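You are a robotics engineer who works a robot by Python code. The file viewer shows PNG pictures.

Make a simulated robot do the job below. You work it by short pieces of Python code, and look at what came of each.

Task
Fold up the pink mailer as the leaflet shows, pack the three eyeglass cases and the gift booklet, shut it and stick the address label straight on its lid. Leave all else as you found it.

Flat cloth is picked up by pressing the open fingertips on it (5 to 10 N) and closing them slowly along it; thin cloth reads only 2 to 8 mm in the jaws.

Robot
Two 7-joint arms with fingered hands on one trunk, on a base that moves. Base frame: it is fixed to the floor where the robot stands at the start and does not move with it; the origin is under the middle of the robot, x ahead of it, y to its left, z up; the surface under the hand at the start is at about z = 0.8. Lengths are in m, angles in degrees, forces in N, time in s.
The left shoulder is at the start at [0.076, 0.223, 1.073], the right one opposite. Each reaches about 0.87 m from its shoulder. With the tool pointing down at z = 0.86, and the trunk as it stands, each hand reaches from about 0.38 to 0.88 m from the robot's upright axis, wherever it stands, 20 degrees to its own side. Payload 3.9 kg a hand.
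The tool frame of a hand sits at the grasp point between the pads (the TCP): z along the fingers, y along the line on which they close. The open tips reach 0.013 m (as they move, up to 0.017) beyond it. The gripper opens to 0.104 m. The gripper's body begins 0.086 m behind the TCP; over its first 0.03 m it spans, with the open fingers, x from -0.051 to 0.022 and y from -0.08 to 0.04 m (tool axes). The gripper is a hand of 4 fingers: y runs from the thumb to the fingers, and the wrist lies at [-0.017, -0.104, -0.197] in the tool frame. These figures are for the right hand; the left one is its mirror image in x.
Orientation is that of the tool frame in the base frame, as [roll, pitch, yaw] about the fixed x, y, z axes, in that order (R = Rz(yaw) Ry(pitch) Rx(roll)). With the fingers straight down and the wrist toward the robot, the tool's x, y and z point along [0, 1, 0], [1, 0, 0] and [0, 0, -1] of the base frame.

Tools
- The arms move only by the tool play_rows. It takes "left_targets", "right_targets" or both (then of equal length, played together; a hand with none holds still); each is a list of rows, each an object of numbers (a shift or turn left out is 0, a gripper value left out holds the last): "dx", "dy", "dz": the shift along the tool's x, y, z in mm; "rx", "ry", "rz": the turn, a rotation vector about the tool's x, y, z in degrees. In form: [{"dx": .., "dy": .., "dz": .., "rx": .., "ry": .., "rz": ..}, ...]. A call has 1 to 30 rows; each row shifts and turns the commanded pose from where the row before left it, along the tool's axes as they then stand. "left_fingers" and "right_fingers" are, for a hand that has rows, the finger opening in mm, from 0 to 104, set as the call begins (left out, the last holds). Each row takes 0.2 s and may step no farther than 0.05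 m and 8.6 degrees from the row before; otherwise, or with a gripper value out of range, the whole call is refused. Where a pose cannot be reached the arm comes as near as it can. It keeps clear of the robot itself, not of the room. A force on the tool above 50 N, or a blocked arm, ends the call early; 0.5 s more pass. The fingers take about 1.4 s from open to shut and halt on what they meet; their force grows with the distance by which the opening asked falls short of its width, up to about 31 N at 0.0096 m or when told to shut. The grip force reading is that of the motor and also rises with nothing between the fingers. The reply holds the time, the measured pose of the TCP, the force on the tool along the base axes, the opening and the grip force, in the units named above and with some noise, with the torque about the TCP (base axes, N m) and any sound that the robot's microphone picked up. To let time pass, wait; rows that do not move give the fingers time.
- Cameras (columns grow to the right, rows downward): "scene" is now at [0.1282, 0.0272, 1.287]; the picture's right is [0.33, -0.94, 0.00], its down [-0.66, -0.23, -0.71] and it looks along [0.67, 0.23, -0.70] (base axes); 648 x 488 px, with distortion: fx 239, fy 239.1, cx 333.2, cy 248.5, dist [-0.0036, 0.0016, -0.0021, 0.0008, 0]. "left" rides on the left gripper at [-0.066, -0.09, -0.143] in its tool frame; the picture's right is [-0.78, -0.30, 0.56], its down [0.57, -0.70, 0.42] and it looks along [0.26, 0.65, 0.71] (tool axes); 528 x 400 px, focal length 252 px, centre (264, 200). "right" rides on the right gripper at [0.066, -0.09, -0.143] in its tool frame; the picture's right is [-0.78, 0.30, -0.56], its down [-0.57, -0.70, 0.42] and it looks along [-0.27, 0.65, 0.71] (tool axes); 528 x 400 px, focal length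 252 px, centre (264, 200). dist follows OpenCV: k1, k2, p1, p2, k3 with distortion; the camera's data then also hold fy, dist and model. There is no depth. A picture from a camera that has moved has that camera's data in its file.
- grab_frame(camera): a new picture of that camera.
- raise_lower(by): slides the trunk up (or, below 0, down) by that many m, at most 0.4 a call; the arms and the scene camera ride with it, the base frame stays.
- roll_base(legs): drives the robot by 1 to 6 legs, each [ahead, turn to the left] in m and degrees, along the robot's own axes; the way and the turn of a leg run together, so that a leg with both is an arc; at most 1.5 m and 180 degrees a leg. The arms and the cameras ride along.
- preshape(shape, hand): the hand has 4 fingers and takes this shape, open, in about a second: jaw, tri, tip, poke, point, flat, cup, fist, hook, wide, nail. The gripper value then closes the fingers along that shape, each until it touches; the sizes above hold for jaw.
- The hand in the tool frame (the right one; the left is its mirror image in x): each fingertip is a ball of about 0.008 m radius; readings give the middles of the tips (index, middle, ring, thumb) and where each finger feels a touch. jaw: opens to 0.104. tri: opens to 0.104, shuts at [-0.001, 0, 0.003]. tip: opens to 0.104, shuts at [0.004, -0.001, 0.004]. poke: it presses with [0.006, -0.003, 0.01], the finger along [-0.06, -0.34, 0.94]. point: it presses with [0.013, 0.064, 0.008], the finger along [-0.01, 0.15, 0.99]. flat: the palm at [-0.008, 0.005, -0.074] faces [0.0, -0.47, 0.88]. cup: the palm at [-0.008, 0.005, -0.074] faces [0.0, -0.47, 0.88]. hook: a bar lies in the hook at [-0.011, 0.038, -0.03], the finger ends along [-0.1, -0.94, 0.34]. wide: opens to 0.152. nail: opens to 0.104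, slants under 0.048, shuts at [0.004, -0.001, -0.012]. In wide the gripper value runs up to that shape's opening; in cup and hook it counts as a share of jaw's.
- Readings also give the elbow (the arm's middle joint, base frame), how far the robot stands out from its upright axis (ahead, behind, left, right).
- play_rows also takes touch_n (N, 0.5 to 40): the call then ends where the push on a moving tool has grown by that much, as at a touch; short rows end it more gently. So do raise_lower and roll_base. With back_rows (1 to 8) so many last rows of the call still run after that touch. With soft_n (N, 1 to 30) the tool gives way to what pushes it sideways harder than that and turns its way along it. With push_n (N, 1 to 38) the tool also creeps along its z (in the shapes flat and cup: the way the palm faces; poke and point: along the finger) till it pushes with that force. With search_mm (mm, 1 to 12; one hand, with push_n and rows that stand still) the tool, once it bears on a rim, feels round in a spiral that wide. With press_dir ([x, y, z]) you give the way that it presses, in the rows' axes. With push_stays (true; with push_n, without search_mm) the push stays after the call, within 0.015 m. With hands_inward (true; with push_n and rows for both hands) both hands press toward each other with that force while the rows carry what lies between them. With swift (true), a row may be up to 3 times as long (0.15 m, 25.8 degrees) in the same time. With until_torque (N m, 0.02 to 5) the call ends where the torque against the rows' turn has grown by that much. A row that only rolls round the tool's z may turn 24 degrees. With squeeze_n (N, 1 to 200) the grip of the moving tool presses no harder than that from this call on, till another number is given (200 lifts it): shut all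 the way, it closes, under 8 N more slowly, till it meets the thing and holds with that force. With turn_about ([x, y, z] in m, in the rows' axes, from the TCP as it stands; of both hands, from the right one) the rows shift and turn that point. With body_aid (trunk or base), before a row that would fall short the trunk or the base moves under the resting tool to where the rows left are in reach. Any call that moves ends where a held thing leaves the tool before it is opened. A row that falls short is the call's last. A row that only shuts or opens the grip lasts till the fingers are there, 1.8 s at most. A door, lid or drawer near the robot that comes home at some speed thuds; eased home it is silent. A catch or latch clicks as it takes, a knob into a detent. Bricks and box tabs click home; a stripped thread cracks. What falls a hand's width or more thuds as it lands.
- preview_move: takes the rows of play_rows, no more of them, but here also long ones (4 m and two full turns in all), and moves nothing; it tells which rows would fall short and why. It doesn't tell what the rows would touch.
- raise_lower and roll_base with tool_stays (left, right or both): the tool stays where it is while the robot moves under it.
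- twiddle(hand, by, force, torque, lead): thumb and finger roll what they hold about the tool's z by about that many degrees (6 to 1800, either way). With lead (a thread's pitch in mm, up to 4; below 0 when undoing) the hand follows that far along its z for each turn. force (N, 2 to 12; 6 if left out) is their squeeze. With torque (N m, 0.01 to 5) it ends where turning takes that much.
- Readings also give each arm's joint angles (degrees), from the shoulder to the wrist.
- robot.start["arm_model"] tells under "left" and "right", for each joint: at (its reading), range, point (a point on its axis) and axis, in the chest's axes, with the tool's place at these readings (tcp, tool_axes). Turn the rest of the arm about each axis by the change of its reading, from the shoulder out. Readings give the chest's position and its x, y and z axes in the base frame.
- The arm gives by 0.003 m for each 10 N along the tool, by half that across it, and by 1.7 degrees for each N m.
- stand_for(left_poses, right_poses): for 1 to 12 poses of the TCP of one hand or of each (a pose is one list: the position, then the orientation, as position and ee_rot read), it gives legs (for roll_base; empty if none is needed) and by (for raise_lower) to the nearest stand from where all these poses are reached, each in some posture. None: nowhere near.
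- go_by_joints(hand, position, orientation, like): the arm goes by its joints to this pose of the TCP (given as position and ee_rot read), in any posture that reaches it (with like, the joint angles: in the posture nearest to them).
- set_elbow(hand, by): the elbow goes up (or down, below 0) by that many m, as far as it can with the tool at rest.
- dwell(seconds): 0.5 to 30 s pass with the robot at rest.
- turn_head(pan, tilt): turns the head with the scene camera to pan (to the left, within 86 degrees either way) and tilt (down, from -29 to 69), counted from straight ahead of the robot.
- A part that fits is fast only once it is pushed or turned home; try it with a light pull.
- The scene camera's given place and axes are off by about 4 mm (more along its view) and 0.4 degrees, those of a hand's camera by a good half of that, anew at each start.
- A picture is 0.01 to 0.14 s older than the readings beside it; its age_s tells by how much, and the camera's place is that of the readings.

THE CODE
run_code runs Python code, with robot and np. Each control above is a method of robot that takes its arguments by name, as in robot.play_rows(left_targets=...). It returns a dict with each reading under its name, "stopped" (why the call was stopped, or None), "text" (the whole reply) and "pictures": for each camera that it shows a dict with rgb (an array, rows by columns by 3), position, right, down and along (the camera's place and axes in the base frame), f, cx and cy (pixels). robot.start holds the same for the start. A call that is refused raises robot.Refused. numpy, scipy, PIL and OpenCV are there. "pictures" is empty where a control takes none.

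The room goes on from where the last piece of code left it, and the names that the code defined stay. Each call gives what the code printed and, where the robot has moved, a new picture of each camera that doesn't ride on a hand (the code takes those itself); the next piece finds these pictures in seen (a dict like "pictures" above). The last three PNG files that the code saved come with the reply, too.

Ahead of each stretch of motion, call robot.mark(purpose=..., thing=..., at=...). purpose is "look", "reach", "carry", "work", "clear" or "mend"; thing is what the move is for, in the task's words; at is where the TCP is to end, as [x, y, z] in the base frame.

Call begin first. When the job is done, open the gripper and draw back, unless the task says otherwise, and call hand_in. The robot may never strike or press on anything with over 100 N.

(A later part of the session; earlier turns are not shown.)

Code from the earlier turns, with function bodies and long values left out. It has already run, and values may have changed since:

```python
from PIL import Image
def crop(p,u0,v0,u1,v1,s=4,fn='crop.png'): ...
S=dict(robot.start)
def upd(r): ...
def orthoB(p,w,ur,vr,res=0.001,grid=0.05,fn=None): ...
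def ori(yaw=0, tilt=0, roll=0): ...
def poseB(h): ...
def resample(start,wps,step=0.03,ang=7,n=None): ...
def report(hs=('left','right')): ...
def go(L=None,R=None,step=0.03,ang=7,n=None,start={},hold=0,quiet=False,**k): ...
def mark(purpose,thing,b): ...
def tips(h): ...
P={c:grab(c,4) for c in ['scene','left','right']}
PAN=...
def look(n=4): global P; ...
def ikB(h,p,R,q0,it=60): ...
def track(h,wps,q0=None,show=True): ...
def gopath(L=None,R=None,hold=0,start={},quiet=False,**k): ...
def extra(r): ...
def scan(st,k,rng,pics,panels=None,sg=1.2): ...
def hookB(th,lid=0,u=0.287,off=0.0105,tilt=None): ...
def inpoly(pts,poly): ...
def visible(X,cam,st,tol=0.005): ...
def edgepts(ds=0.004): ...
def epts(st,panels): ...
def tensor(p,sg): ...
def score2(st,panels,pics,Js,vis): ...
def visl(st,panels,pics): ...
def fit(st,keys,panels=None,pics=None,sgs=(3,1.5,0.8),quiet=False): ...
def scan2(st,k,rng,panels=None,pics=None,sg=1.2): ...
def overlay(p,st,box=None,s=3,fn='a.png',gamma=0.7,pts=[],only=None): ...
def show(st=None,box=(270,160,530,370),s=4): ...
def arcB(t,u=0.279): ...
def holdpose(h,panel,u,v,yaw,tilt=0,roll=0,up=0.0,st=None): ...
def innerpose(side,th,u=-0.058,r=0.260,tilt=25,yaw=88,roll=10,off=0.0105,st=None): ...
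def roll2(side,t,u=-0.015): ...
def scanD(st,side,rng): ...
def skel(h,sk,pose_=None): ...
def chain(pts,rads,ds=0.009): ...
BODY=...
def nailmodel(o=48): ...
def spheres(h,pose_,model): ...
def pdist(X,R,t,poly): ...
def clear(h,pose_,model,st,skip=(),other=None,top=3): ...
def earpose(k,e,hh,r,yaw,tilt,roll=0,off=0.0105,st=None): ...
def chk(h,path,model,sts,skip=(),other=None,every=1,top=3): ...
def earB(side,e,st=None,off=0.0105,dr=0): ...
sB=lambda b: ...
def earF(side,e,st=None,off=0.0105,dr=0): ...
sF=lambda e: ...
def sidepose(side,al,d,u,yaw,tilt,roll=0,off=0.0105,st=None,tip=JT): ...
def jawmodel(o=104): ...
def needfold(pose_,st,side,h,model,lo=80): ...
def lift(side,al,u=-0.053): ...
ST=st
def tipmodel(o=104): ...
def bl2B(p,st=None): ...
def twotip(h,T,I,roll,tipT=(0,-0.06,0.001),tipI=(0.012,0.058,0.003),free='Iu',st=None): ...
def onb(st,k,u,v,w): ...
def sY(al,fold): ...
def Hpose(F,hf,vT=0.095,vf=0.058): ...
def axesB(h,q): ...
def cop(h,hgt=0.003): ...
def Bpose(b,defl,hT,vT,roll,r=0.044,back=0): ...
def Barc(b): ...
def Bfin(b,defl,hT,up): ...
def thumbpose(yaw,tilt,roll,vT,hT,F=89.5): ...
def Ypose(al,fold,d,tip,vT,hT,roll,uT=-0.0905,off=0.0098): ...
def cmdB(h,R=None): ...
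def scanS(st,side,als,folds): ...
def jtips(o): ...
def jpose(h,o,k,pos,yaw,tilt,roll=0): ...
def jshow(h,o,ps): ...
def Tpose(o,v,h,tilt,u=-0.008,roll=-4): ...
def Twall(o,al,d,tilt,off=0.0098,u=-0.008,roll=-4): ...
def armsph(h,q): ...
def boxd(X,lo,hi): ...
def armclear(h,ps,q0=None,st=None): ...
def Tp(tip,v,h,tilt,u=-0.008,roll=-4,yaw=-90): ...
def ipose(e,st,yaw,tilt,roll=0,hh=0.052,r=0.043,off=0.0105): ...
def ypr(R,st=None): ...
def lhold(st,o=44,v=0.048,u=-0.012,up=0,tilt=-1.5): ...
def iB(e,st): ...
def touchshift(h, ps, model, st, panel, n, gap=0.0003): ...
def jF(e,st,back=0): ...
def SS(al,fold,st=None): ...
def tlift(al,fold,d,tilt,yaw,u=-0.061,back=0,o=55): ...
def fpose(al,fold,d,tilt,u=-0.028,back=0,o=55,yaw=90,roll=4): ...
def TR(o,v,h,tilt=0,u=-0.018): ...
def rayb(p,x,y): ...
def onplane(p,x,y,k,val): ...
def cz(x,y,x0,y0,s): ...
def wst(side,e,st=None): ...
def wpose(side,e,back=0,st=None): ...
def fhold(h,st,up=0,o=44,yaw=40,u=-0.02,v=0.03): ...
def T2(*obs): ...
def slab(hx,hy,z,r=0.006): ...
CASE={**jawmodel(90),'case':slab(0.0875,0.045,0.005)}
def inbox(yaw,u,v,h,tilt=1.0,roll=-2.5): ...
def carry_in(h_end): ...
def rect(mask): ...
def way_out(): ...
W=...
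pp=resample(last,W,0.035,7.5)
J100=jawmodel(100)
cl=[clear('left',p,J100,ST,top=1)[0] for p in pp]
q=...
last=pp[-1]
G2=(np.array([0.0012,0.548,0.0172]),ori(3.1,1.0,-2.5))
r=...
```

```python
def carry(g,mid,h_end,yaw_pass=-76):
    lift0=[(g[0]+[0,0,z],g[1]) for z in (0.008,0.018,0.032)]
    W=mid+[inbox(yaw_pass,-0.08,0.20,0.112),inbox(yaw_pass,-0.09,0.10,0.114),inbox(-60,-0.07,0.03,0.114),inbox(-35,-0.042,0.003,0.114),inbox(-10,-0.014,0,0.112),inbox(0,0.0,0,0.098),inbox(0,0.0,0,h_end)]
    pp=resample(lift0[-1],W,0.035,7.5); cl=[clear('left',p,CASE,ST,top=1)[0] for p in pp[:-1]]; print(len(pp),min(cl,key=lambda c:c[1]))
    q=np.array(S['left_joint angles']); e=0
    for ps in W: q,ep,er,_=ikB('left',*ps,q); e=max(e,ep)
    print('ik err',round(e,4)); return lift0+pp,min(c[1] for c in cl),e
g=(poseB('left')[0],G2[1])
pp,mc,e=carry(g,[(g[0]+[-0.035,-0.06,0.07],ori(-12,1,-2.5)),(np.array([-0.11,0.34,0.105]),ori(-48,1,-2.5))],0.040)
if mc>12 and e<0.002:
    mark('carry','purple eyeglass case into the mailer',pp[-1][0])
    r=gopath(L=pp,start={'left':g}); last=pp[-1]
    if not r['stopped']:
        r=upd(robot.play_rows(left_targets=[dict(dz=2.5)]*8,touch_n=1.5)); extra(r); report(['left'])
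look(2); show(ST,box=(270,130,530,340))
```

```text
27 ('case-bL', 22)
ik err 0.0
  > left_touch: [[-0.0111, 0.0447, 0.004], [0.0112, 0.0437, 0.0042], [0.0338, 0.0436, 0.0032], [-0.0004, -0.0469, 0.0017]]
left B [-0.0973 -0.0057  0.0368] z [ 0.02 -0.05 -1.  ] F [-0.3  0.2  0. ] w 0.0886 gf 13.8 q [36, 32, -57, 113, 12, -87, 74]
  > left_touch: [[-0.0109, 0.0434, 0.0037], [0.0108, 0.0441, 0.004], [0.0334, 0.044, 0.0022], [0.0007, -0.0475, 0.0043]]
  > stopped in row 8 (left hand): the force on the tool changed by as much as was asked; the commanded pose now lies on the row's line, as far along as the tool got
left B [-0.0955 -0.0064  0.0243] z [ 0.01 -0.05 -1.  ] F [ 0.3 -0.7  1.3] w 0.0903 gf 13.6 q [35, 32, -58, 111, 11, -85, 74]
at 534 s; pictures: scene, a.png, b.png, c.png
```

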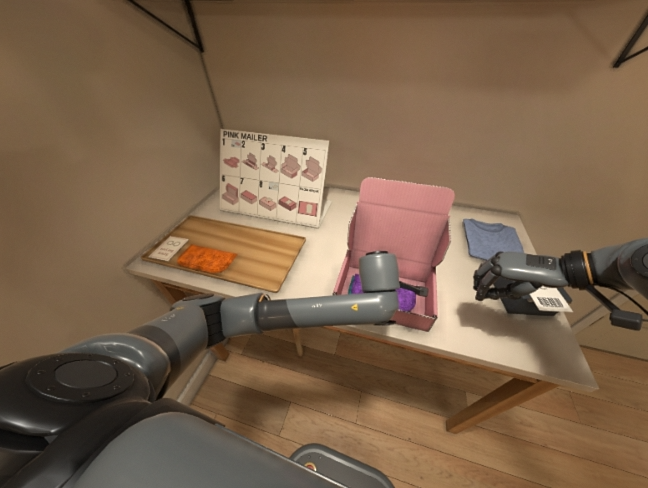

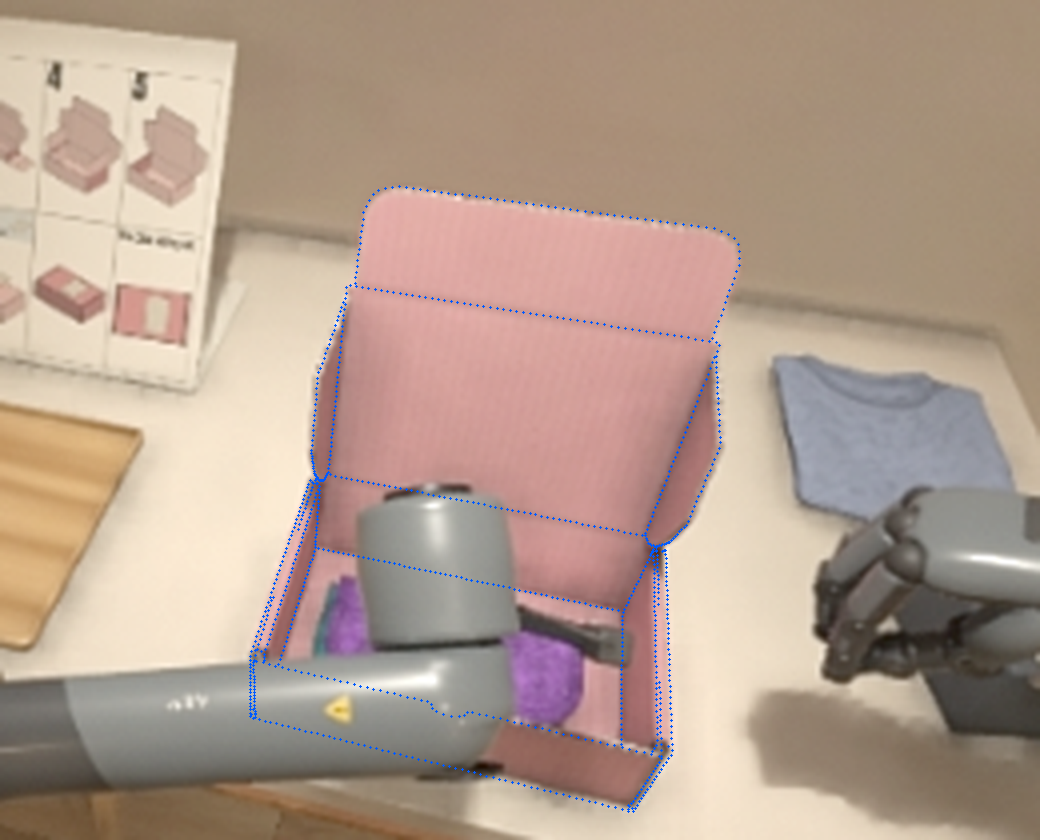

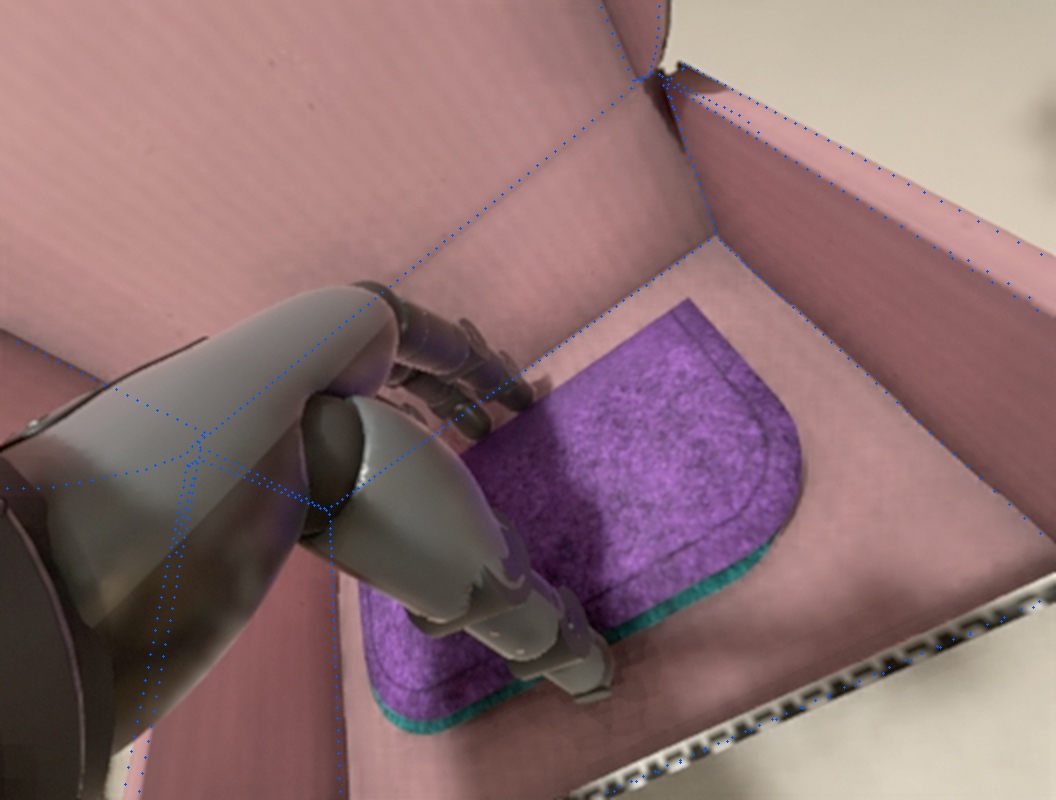

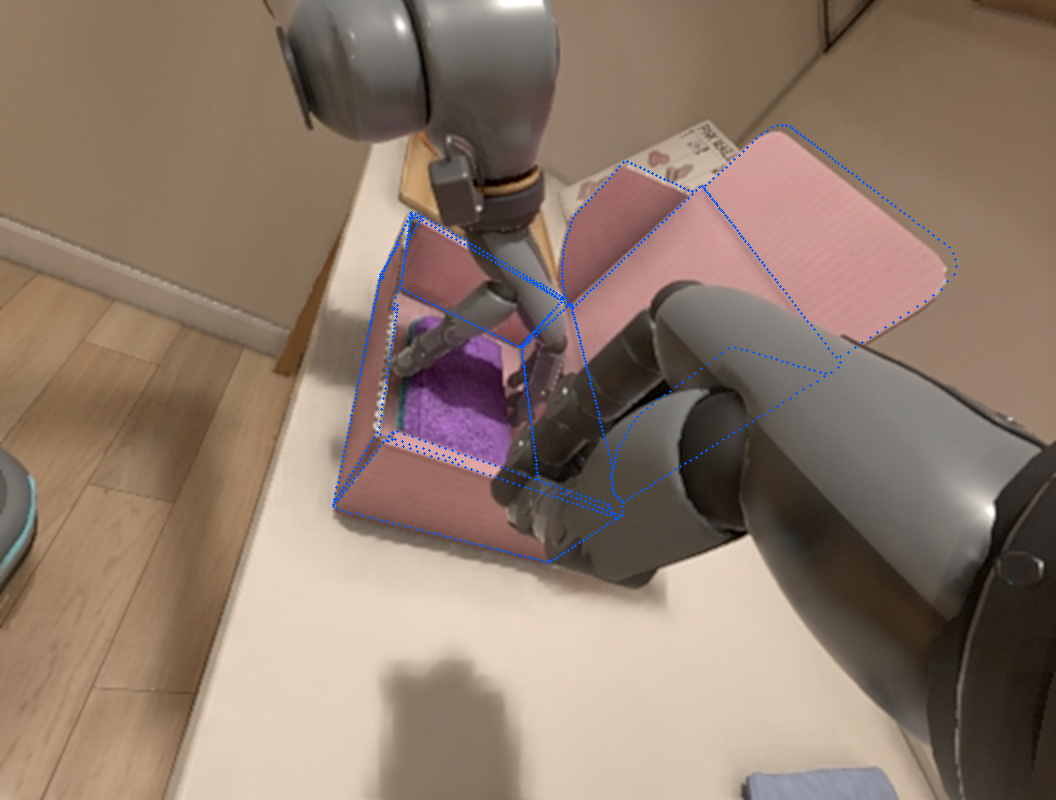

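```python
import inspect
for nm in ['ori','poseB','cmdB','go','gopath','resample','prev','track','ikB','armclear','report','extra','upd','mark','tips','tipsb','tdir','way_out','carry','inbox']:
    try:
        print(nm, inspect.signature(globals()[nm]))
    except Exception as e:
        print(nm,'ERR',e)
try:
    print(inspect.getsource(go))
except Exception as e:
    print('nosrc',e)
print(poseB('left'), last)
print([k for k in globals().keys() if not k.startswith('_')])
```

```text
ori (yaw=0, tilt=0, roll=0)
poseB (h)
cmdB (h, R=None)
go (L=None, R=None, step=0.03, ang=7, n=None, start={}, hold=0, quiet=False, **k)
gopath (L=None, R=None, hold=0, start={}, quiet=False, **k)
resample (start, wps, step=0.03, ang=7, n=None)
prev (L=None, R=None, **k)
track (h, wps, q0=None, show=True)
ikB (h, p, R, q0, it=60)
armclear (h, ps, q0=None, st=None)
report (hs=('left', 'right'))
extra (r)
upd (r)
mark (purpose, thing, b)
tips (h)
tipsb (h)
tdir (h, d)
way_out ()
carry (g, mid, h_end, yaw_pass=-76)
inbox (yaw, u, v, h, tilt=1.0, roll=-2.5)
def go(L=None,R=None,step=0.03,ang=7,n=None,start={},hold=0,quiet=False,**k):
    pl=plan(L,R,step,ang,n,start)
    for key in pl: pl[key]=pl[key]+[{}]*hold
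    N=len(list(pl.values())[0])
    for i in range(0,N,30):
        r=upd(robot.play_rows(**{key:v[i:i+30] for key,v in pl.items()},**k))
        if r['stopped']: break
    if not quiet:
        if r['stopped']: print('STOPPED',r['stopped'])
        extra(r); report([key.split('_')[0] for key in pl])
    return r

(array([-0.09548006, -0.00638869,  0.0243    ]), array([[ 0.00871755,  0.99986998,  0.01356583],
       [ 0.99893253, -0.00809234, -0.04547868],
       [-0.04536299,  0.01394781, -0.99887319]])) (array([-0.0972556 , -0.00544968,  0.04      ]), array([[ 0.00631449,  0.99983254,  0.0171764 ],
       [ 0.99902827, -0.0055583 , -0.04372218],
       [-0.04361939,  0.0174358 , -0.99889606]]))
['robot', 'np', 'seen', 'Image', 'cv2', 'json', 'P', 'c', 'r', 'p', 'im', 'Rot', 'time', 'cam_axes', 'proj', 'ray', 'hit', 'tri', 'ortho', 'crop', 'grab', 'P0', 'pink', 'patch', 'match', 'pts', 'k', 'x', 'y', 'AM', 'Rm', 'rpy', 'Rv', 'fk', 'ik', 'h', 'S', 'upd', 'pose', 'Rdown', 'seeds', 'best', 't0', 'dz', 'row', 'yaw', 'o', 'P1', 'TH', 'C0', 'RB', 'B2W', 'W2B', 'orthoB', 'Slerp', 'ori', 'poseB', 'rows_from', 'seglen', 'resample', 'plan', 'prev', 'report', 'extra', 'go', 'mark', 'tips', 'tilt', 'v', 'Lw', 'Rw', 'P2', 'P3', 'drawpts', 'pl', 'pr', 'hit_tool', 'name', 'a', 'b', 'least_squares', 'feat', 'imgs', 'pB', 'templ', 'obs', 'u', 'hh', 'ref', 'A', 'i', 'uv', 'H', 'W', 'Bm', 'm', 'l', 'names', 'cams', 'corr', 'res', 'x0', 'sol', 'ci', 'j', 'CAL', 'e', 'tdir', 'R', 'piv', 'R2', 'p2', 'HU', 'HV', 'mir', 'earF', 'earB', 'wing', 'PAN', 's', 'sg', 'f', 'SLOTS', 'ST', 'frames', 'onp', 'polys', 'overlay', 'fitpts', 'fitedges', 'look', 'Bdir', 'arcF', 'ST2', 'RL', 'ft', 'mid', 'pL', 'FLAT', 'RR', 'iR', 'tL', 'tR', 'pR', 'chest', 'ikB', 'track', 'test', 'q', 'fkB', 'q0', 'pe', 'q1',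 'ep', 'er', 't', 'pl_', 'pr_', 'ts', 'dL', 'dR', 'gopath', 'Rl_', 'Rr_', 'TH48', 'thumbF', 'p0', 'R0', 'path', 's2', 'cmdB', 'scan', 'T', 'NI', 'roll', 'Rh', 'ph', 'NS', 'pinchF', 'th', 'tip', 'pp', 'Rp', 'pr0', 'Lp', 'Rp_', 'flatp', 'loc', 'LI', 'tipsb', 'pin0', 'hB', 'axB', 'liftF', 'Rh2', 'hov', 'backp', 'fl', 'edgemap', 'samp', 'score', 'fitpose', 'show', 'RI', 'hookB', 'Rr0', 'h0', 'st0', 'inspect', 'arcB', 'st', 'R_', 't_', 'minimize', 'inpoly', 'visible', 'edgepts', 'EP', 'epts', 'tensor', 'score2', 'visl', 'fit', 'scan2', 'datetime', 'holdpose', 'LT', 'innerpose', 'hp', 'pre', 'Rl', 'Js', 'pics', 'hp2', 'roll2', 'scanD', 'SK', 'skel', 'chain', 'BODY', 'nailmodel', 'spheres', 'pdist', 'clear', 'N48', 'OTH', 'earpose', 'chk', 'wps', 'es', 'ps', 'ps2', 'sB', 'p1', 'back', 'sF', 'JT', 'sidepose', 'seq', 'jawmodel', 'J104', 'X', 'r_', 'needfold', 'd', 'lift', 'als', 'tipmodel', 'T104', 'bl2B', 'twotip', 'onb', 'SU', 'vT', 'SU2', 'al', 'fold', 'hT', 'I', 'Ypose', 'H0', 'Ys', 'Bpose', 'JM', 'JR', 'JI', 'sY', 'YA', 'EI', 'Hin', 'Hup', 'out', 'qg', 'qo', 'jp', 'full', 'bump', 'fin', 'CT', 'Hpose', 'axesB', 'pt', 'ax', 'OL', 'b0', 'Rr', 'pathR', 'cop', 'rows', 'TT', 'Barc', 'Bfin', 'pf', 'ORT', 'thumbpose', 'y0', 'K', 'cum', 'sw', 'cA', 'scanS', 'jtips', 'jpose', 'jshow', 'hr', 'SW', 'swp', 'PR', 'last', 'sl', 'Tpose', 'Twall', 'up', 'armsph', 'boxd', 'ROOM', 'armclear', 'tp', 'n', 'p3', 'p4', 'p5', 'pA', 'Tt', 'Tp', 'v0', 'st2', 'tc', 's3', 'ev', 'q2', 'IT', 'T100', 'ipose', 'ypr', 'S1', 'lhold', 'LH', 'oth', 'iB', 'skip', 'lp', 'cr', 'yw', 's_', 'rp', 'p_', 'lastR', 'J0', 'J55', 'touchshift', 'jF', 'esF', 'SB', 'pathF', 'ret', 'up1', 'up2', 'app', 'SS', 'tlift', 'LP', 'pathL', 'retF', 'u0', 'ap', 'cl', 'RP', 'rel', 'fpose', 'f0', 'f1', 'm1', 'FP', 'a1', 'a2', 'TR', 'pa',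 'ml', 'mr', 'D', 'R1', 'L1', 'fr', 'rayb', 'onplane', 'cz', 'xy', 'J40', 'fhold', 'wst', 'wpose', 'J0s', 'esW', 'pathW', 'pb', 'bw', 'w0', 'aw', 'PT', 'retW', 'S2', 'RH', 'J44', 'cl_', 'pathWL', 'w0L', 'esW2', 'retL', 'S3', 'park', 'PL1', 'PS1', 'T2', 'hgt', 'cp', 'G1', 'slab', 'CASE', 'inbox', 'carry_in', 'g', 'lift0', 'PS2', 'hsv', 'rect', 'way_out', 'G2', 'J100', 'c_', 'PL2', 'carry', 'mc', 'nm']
at 534 s; pictures: none, as the robot has not moved
```

```python
print(PAN); print(BODY)
look(3)
crop(P['scene'],0,0,648,488,2,'a.png'); crop(P['left'],0,0,528,400,2,'b.png'); crop(P['right'],0,0,528,400,2,'c.png')
```

```text
{'floor': (None, None, None, [(-0.08, -0.1235), (-0.08, 0.1235), (0.08, 0.1235), (0.08, -0.1235)]), 'F': ('floor', (-0.08, 0), (0, 1, 0), [(-0.08, -0.1205), (-0.08, 0.1205), (-0.1535, 0.1205), (-0.1535, 0.011), (-0.146, 0.009), (-0.1425, 0), (-0.146, -0.009), (-0.1535, -0.011), (-0.1535, -0.1205)]), 'B': ('floor', (0.08, 0), (0, -1, 0), [(0.08, -0.1205), (0.08, 0.1205), (0.1535, 0.1205), (0.1535, -0.1205)]), 'eFL': ('F', (0, 0.1205), (1, 0, 0), [(-0.083, 0.1205), (-0.083, 0.195), (-0.136, 0.195), (-0.148, 0.172), (-0.151, 0.1205)]), 'eFR': ('F', (0, -0.1205), (-1, 0, 0), [(-0.083, -0.1205), (-0.083, -0.195), (-0.136, -0.195), (-0.148, -0.172), (-0.151, -0.1205)]), 'eBL': ('B', (0, 0.1205), (1, 0, 0), [(0.083, 0.1205), (0.083, 0.195), (0.136, 0.195), (0.148, 0.172), (0.151, 0.1205)]), 'eBR': ('B', (0, -0.1205), (-1, 0, 0), [(0.083, -0.1205), (0.083, -0.195), (0.136, -0.195), (0.148, -0.172), (0.151, -0.1205)]), 'lid': ('B', (0.1535, 0), (0, -1, 0), [(0.1535, -0.112), (0.1535, 0.112), (0.309, 0.112), (0.309, -0.112)]), 'tuck': ('lid', (0.309, 0), (0, -1, 0), [(0.309, -0.107), (0.309, 0.107), (0.36, 0.106), (0.372, 0.101), (0.377, 0.089), (0.377, -0.089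), (0.372, -0.101), (0.36, -0.106)]), 'wL': ('lid', (0, 0.112), (1, 0, 0), [(0.155, 0.112), (0.16, 0.128), (0.172, 0.143), (0.195, 0.163), (0.222, 0.1765), (0.281, 0.1765), (0.301, 0.112)]), 'wR': ('lid', (0, -0.112), (-1, 0, 0), [(0.155, -0.112), (0.16, -0.128), (0.172, -0.143), (0.195, -0.163), (0.222, -0.1765), (0.281, -0.1765), (0.301, -0.112)]), 'sL': ('floor', (0, 0.1235), (1, 0, 0), [(-0.0805, 0.1235), (0.0805, 0.1235), (0.0805, 0.197), (-0.0805, 0.197)]), 'bL': ('sL', (0, 0.197), (1, 0, 0), [(-0.0765, 0.197), (0.0765, 0.197), (0.0765, 0.205), (-0.0765, 0.205)]), 'iL': ('bL', (0, 0.205), (1, 0, 0), [(-0.0765, 0.205), (0.0765, 0.205), (0.0745, 0.275), (-0.0745, 0.275)]), 'sR': ('floor', (0, -0.1235), (-1, 0, 0), [(-0.0805, -0.1235), (0.0805, -0.1235), (0.0805, -0.197), (-0.0805, -0.197)]), 'bR': ('sR', (0, -0.197), (-1, 0, 0), [(-0.0765, -0.197), (0.0765, -0.197), (0.0765, -0.205), (-0.0765, -0.205)]), 'iR': ('bR', (0, -0.205), (-1, 0, 0), [(-0.0765, -0.205), (0.0765, -0.205), (0.0745, -0.275), (-0.0745, -0.275)])}
{'palm': [(np.float64(0.006), np.float64(0.0206), np.float64(-0.085), np.float64(0.014)), (np.float64(0.006), np.float64(0.004479999999999998), np.float64(-0.096), np.float64(0.0152)), (np.float64(0.006), np.float64(-0.011640000000000005), np.float64(-0.10700000000000001), np.float64(0.0164)), (np.float64(0.006), np.float64(-0.02776), np.float64(-0.11800000000000001), np.float64(0.0176)), (np.float64(0.006), np.float64(-0.04388000000000001), np.float64(-0.129), np.float64(0.0188)), (0.006, -0.06, -0.14, 0.02), (np.float64(-0.014), np.float64(0.0186), np.float64(-0.085), np.float64(0.014)), (np.float64(-0.014), np.float64(0.002879999999999997), np.float64(-0.096), np.float64(0.0152)), (np.float64(-0.014), np.float64(-0.012840000000000004), np.float64(-0.10700000000000001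), np.float64(0.0164)), (np.float64(-0.014), np.float64(-0.028560000000000002), np.float64(-0.11800000000000001), np.float64(0.0176)), (np.float64(-0.014), np.float64(-0.04428000000000001), np.float64(-0.129), np.float64(0.0188)), (-0.014, -0.06, -0.14, 0.02), (np.float64(-0.034), np.float64(0.0166), np.float64(-0.085), np.float64(0.014)), (np.float64(-0.034), np.float64(0.0012799999999999999), np.float64(-0.096), np.float64(0.0152)), (np.float64(-0.034), np.float64(-0.01404), np.float64(-0.10700000000000001), np.float64(0.0164)), (np.float64(-0.034), np.float64(-0.02936), np.float64(-0.11800000000000001), np.float64(0.0176)), (np.float64(-0.034), np.float64(-0.04468), np.float64(-0.129), np.float64(0.0188)), (-0.034, -0.06, -0.14, 0.02)], 'wrist': [(np.float64(-0.017), np.float64(-0.07), np.float64(-0.15), np.float64(0.036)), (np.float64(-0.017), np.float64(-0.087), np.float64(-0.1735), np.float64(0.041999999999999996)), (-0.017, -0.104, -0.197, 0.048)], 'cam': [(0.066, -0.097, -0.152, 0.023)]}
at 534 s; pictures: a.png, b.png, c.png
```

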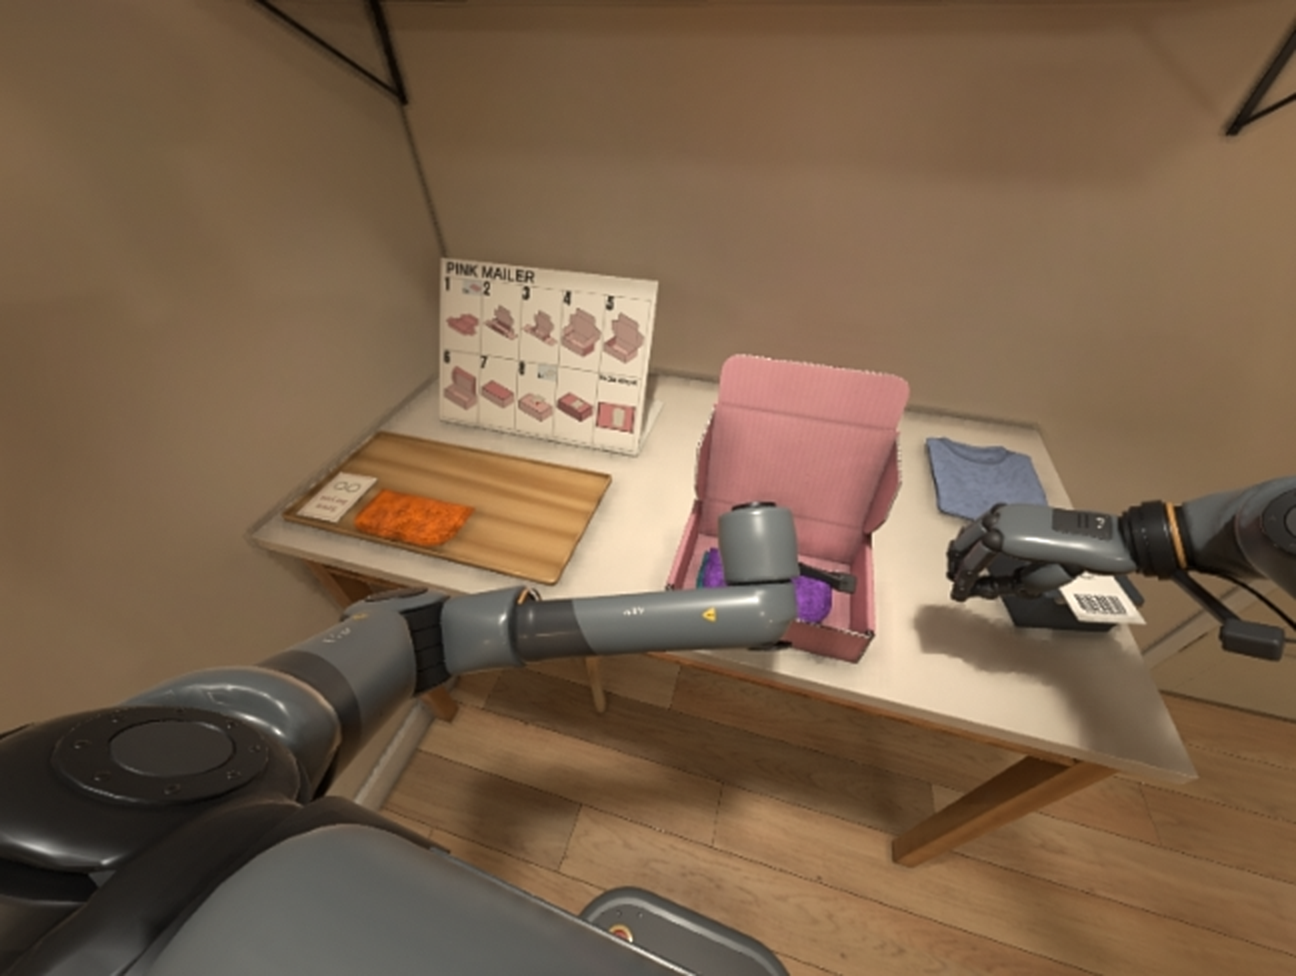

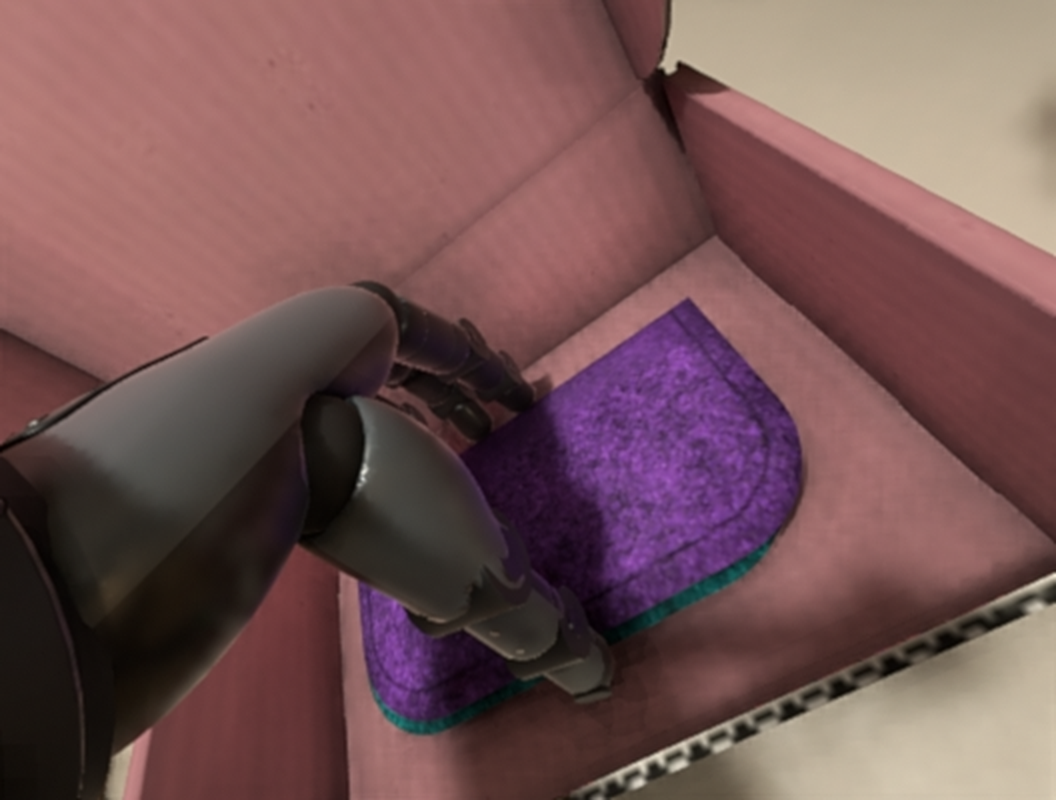

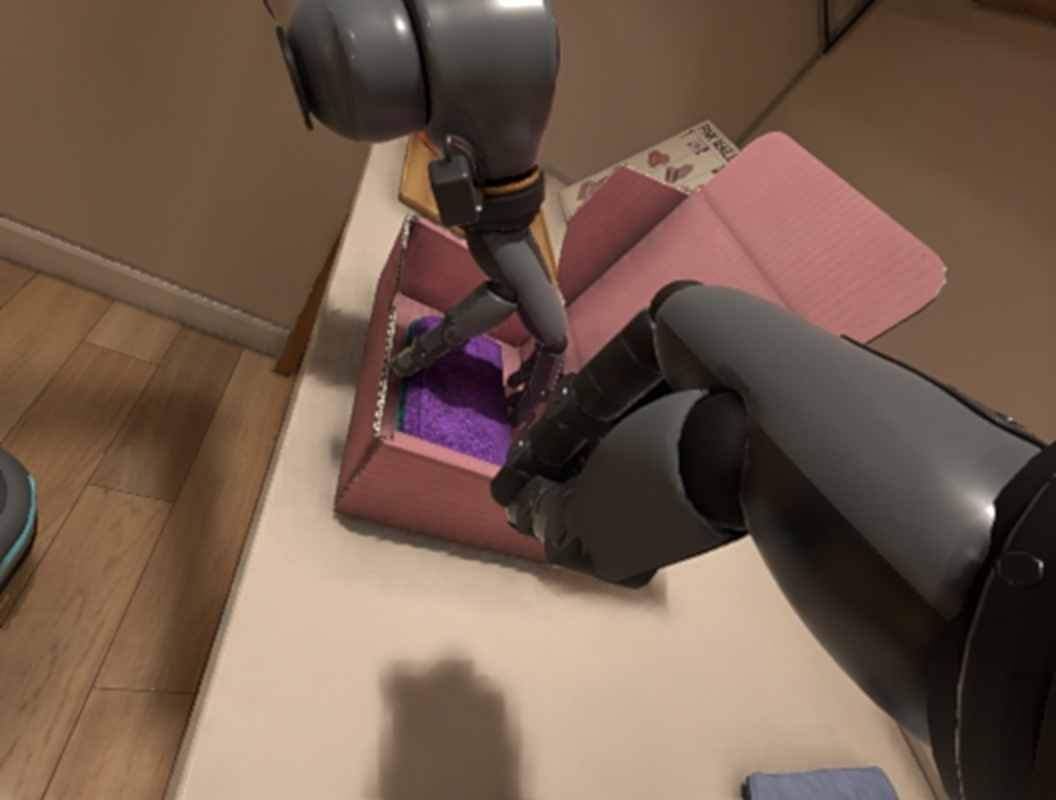

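```python
hov3=(np.array([-0.112,0.555,0.055]),ori(0.5,1,-2.5))
W=way_out()+[((-0.08,0.34,0.10),ori(-35,1,-2.5)),((-0.105,0.48,0.08),ori(-10,1,-2.5)),hov3]
st_=(poseB('left')[0],last[1])
pp=resample(st_,W,0.035,7.5)
print(len(pp),min([clear('left',p,J100,ST,top=1)[0] for p in pp[1:]],key=lambda c:c[1]))
track('left',W)
mark('clear','purple eyeglass case',W[0][0])
r=upd(robot.play_rows(left_targets=[{}],left_fingers=100)); extra(r); report(['left'])
mark('reach','orange eyeglass case',hov3[0])
r=gopath(L=pp,start={'left':(poseB('left')[0],last[1])},left_fingers=103)
look(4)
crop(P['left'],0,0,528,400,2,'b.png')
orthoB(P['left'],0.012,(-0.22,0.02),(0.42,0.80),0.0004,fn='a.png')
crop(P['scene'],100,130,530,350,3,'c.png')
```

```text
24 ('ttip-F', 19)
[-0.098 -0.005  0.095] [48, 40, -61, 119, 24, -90, 81] marg 24 err 0.0 0.0 elbow [-0.32  0.34  0.22] wrist [-0.21  0.02  0.29]
[-0.122  0.003  0.112] [50, 52, -62, 128, 34, -77, 70] marg 15 err 0.0 0.0 elbow [-0.33  0.39  0.26] wrist [-0.22  0.06  0.31]
[-0.155  0.04   0.112] [45, 68, -55, 135, 52, -57, 39] marg 8 err 0.0 0.0 elbow [-0.37  0.45  0.29] wrist [-0.21  0.13  0.31]
[-0.167  0.105  0.112] [38, 81, -46, 135, 81, -48, 4] marg 8 err 0.0 0.0 elbow [-0.42  0.48  0.33] wrist [-0.19  0.21  0.31]
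[-0.151  0.185  0.11 ] [27, 90, -34, 131, 96, -45, -12] marg 13 err 0.0 0.0 elbow [-0.46  0.5   0.36] wrist [-0.18  0.29  0.3 ]
[-0.08  0.34  0.1 ] [14, 95, -24, 113, 98, -41, -9] marg 30 err 0.0 0.0 elbow [-0.49  0.51  0.37] wrist [-0.15  0.42  0.29]
[-0.105  0.48   0.08 ] [1, 112, -29, 108, 108, -20, 1] marg 34 err 0.0 0.0 elbow [-0.51  0.5   0.45] wrist [-0.21  0.52  0.27]
[-0.112  0.555  0.055] [0, 109, -33, 99, 107, -18, 3] marg 38 err 0.0 0.0 elbow [-0.51  0.5   0.43] wrist [-0.22  0.58  0.25]
  > left_mean force: [0.13, 0.06, 0.45]
  > right_mean force: [-0.11, 0.06, -0.09]
left B [-0.0952 -0.0062  0.0239] z [ 0.02 -0.05 -1.  ] F [-0.6 -0.6  0.5] w 0.0994 gf 0.1 q [35, 32, -58, 111, 11, -85, 74]
left B [-0.113   0.5559  0.056 ] z [ 0.02 -0.05 -1.  ] F [ 0.1 -0.4 -0.2] w 0.0954 gf 0.1 q [-20, 78, 10, 98, 78, -45, 5]
at 546 s; pictures: scene, b.png, a.png, c.png
```

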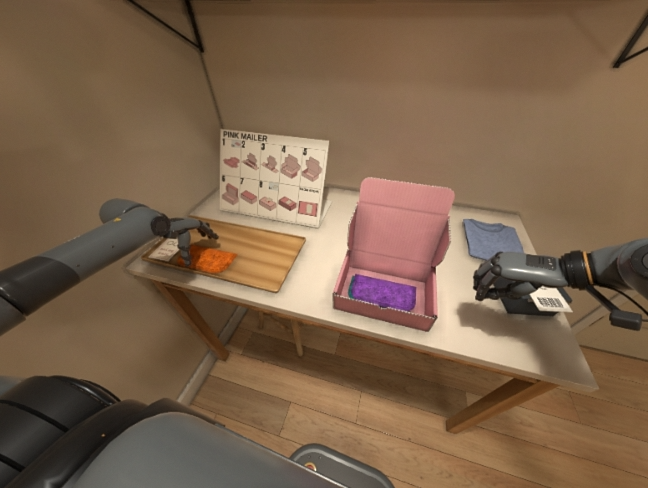

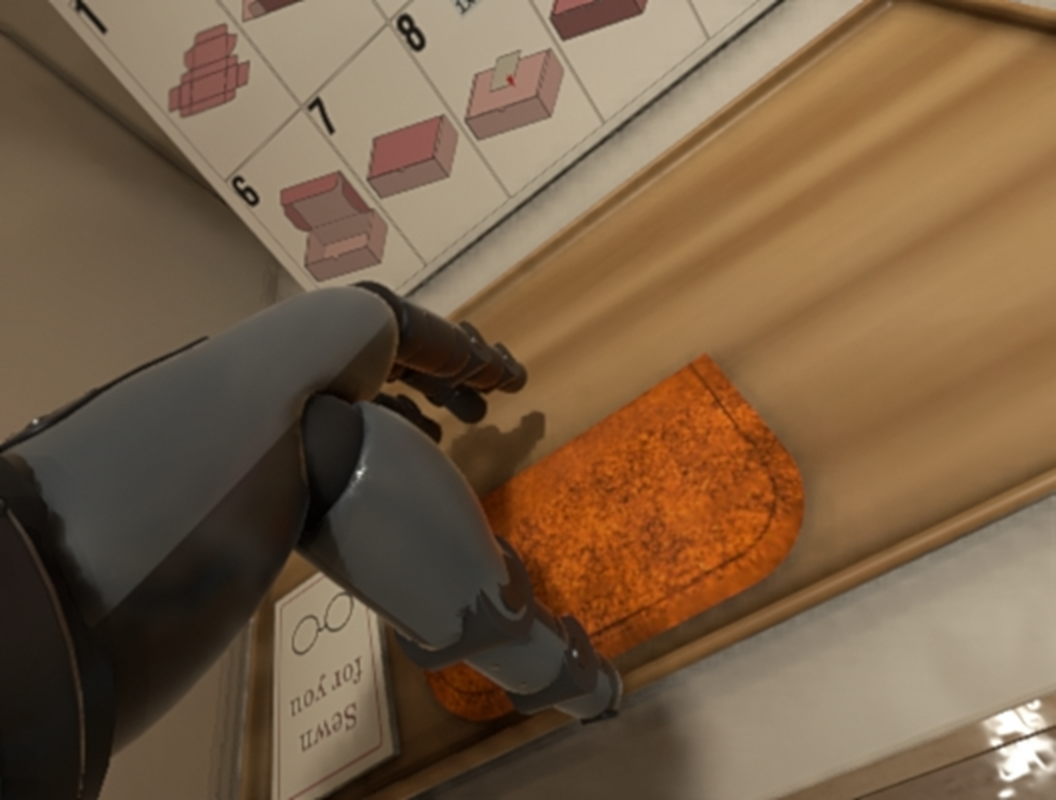

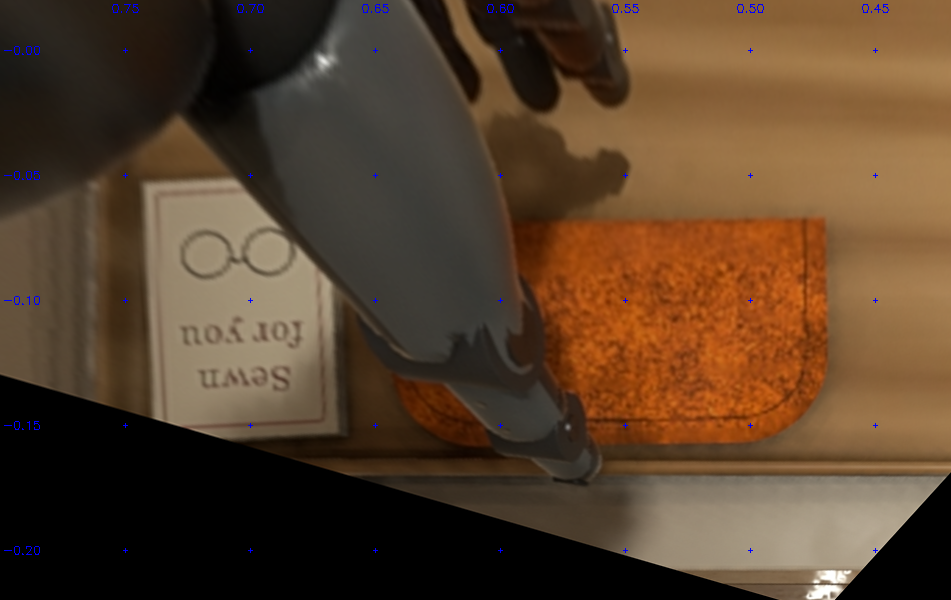

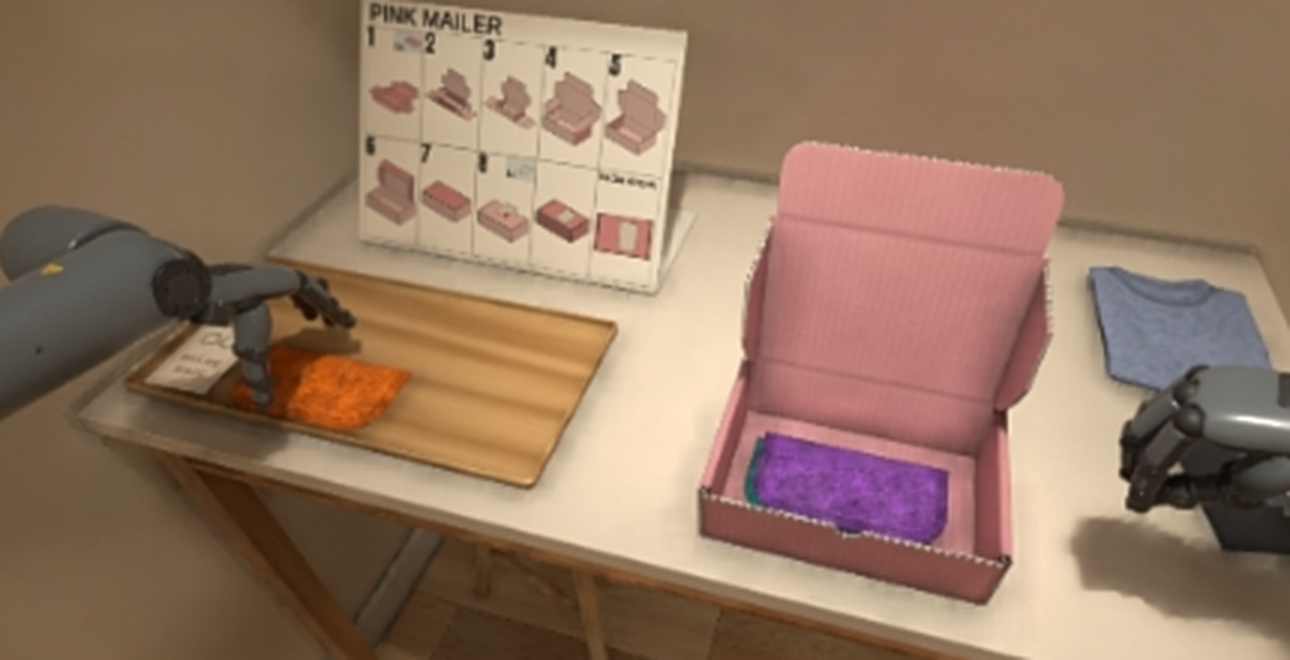

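```python
PL3=P['left']; PS3=P['scene']
print(S['left_fingertips'],S['left_grip_width']); print(np.round(tips('left'),4))
r=robot.grab_frame(camera='left'); print(r.get('left_grip_width'),r.get('left_fingertips'))
print(r['text'][:1500])
```

```text
[[-0.012, 0.0589, 0.0028], [0.0114, 0.0589, 0.0042], [0.0355, 0.0587, -0.0002], [0.0, -0.0597, 0.0019]] 0.0954
[[-0.054   0.5443  0.0547]
 [-0.0542  0.5676  0.0522]
 [-0.0547  0.5919  0.0555]
 [-0.1727  0.5552  0.0532]]
None None
taken
at 548 s; pictures: none, as the robot has not moved
```

```python
R3=hov3[1]
mark('reach','orange eyeglass case',(-0.093,0.556,0.017))
r=gopath(L=[((-0.112,0.556,0.040),R3),((-0.111,0.556,0.028),R3),((-0.108,0.556,0.0228),R3),((-0.100,0.556,0.0225),R3),((-0.092,0.556,0.0222),R3),((-0.0865,0.556,0.022),R3),((-0.0915,0.556,0.0215),R3),((-0.093,0.556,0.0185),R3),((-0.093,0.556,0.0165),R3),((-0.093,0.556,0.015),R3)],start={'left':(poseB('left')[0],R3)},touch_n=3)
print(np.round(tips('left'),4), S.get('left_finger_touch'))
look(3)
crop(P['left'],0,0,528,400,2,'b.png')
orthoB(P['left'],0.014,(-0.22,0.02),(0.42,0.80),0.0004,fn='a.png')
```

```text
STOPPED stopped in row 10 (left hand): the force on the tool changed by as much as was asked; the commanded pose now lies on the row's line, as far along as the tool got
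  > stopped in row 10 (left hand): the force on the tool changed by as much as was asked; the commanded pose now lies on the row's line, as far along as the tool got
left B [-0.0929  0.5538  0.0207] z [ 0.01 -0.05 -1.  ] F [ 0.4  0.7 -0.2] w 0.0936 gf 0.1 q [-10, 75, 1, 92, 75, -44, 4]
[[-0.0339  0.5422  0.0192]
 [-0.0341  0.5655  0.0167]
 [-0.0345  0.5898  0.02  ]
 [-0.1508  0.5534  0.0195]] None
at 553 s; pictures: scene, b.png, a.png
```

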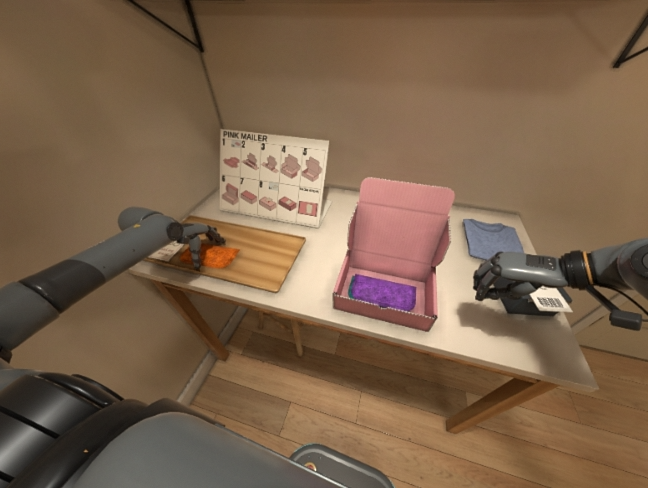

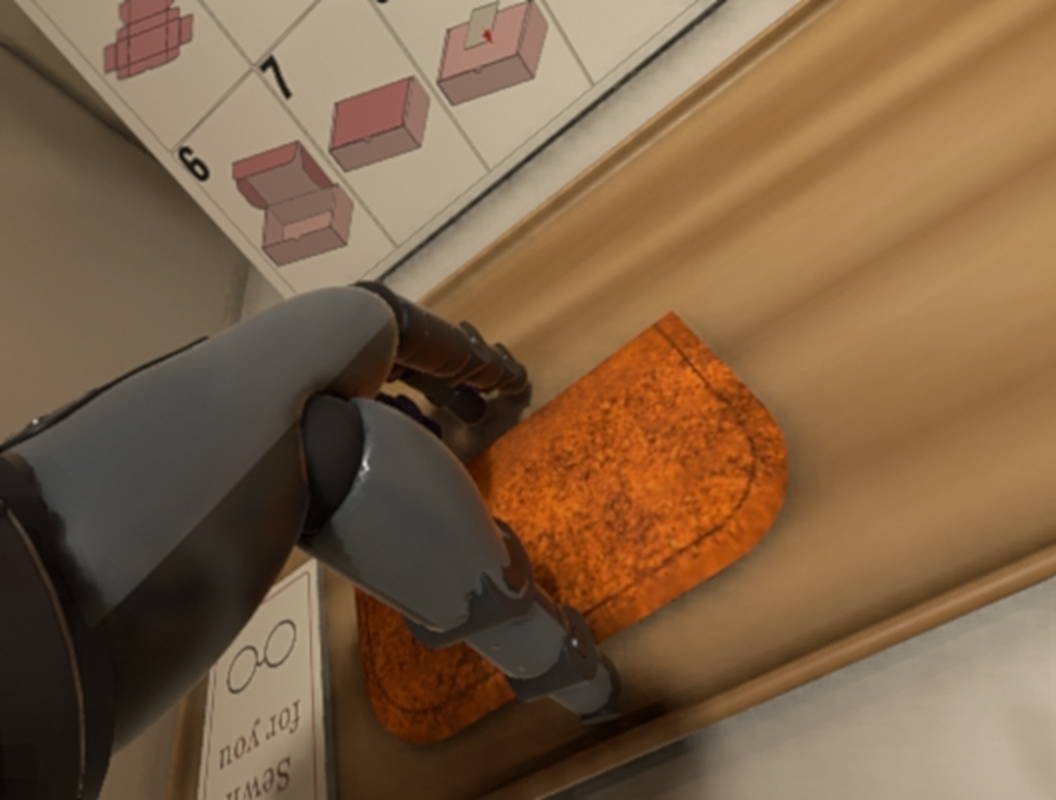

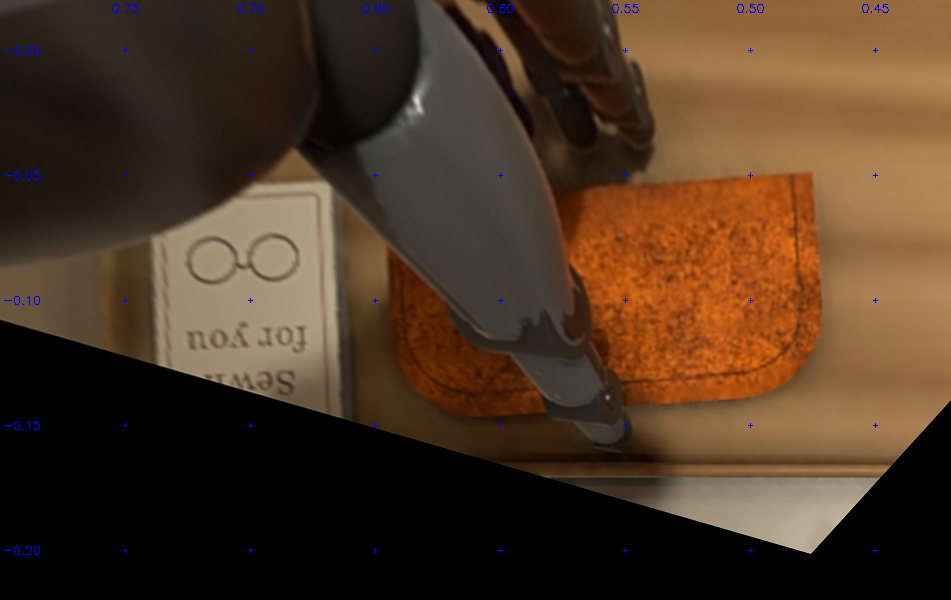

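```python
print(r['text'])
crop(P['left'],220,260,380,380,6,'b.png'); crop(P['scene'],160,210,260,290,8,'a.png')
```

```text
t: 552.2
left_position: [0.4553, 0.6502, 0.8207]
left_ee_rot: [179.3, 2.6, 103.5]
left_force: [0.2, 0.8, -0.2]
left_moment: [0.0, 0.02, 0.03]
left_grip_width: 0.0936
left_gripper_force: 0.1
left_shape: jaw
left_fingertips: [[-0.012, 0.0589, 0.0028], [0.0114, 0.0589, 0.0042], [0.0355, 0.0587, -0.0002], [0.0002, -0.0579, 0.0005]]
left_joint angles: [-10.3, 74.6, 0.6, 92.0, 74.7, -43.5, 3.9]
left_elbow: [0.0318, 0.5029, 1.0768]
right_position: [0.5699, -0.0997, 0.9491]
right_ee_rot: [165.9, -2.2, 175.0]
right_force: [0.6, 0.7, 0.8]
right_moment: [-0.03, 0.0, 0.02]
right_grip_width: 0.0
right_gripper_force: 30.7
right_shape: jaw
right_fingertips: [[0.0073, 0.0033, 0.0031], [-0.0107, 0.0027, 0.0027], [-0.0299, 0.0041, 0.0004], [-0.0023, -0.0014, 0.0002]]
right_joint angles: [24.9, 72.5, -19.3, 118.0, 111.9, -60.9, -39.8]
right_elbow: [0.2949, -0.4591, 1.0879]
left joints allow a turn about the tool's z of: [70.0, -170.0]
trunk travel left (down, up): [-0.606, 0.334]
robot x, y, heading: [0.0414, -0.007, 9.0]
stands out: [0.586, 0.24, 0.637, 0.564]
chest position: [0.044, -0.0054, 1.1536]
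chest axes: [[0.9873, 0.1588, 0.0001], [-0.1588, 0.9873, 0.0], [0.0, 0.0, 1.0]]
head pan, tilt: [19.1, 44.6]
stopped in row 10 (left hand): the force on the tool changed by as much as was asked; the commanded pose now lies on the row's line, as far along as the tool got
at 553 s; pictures: b.png, a.png
```

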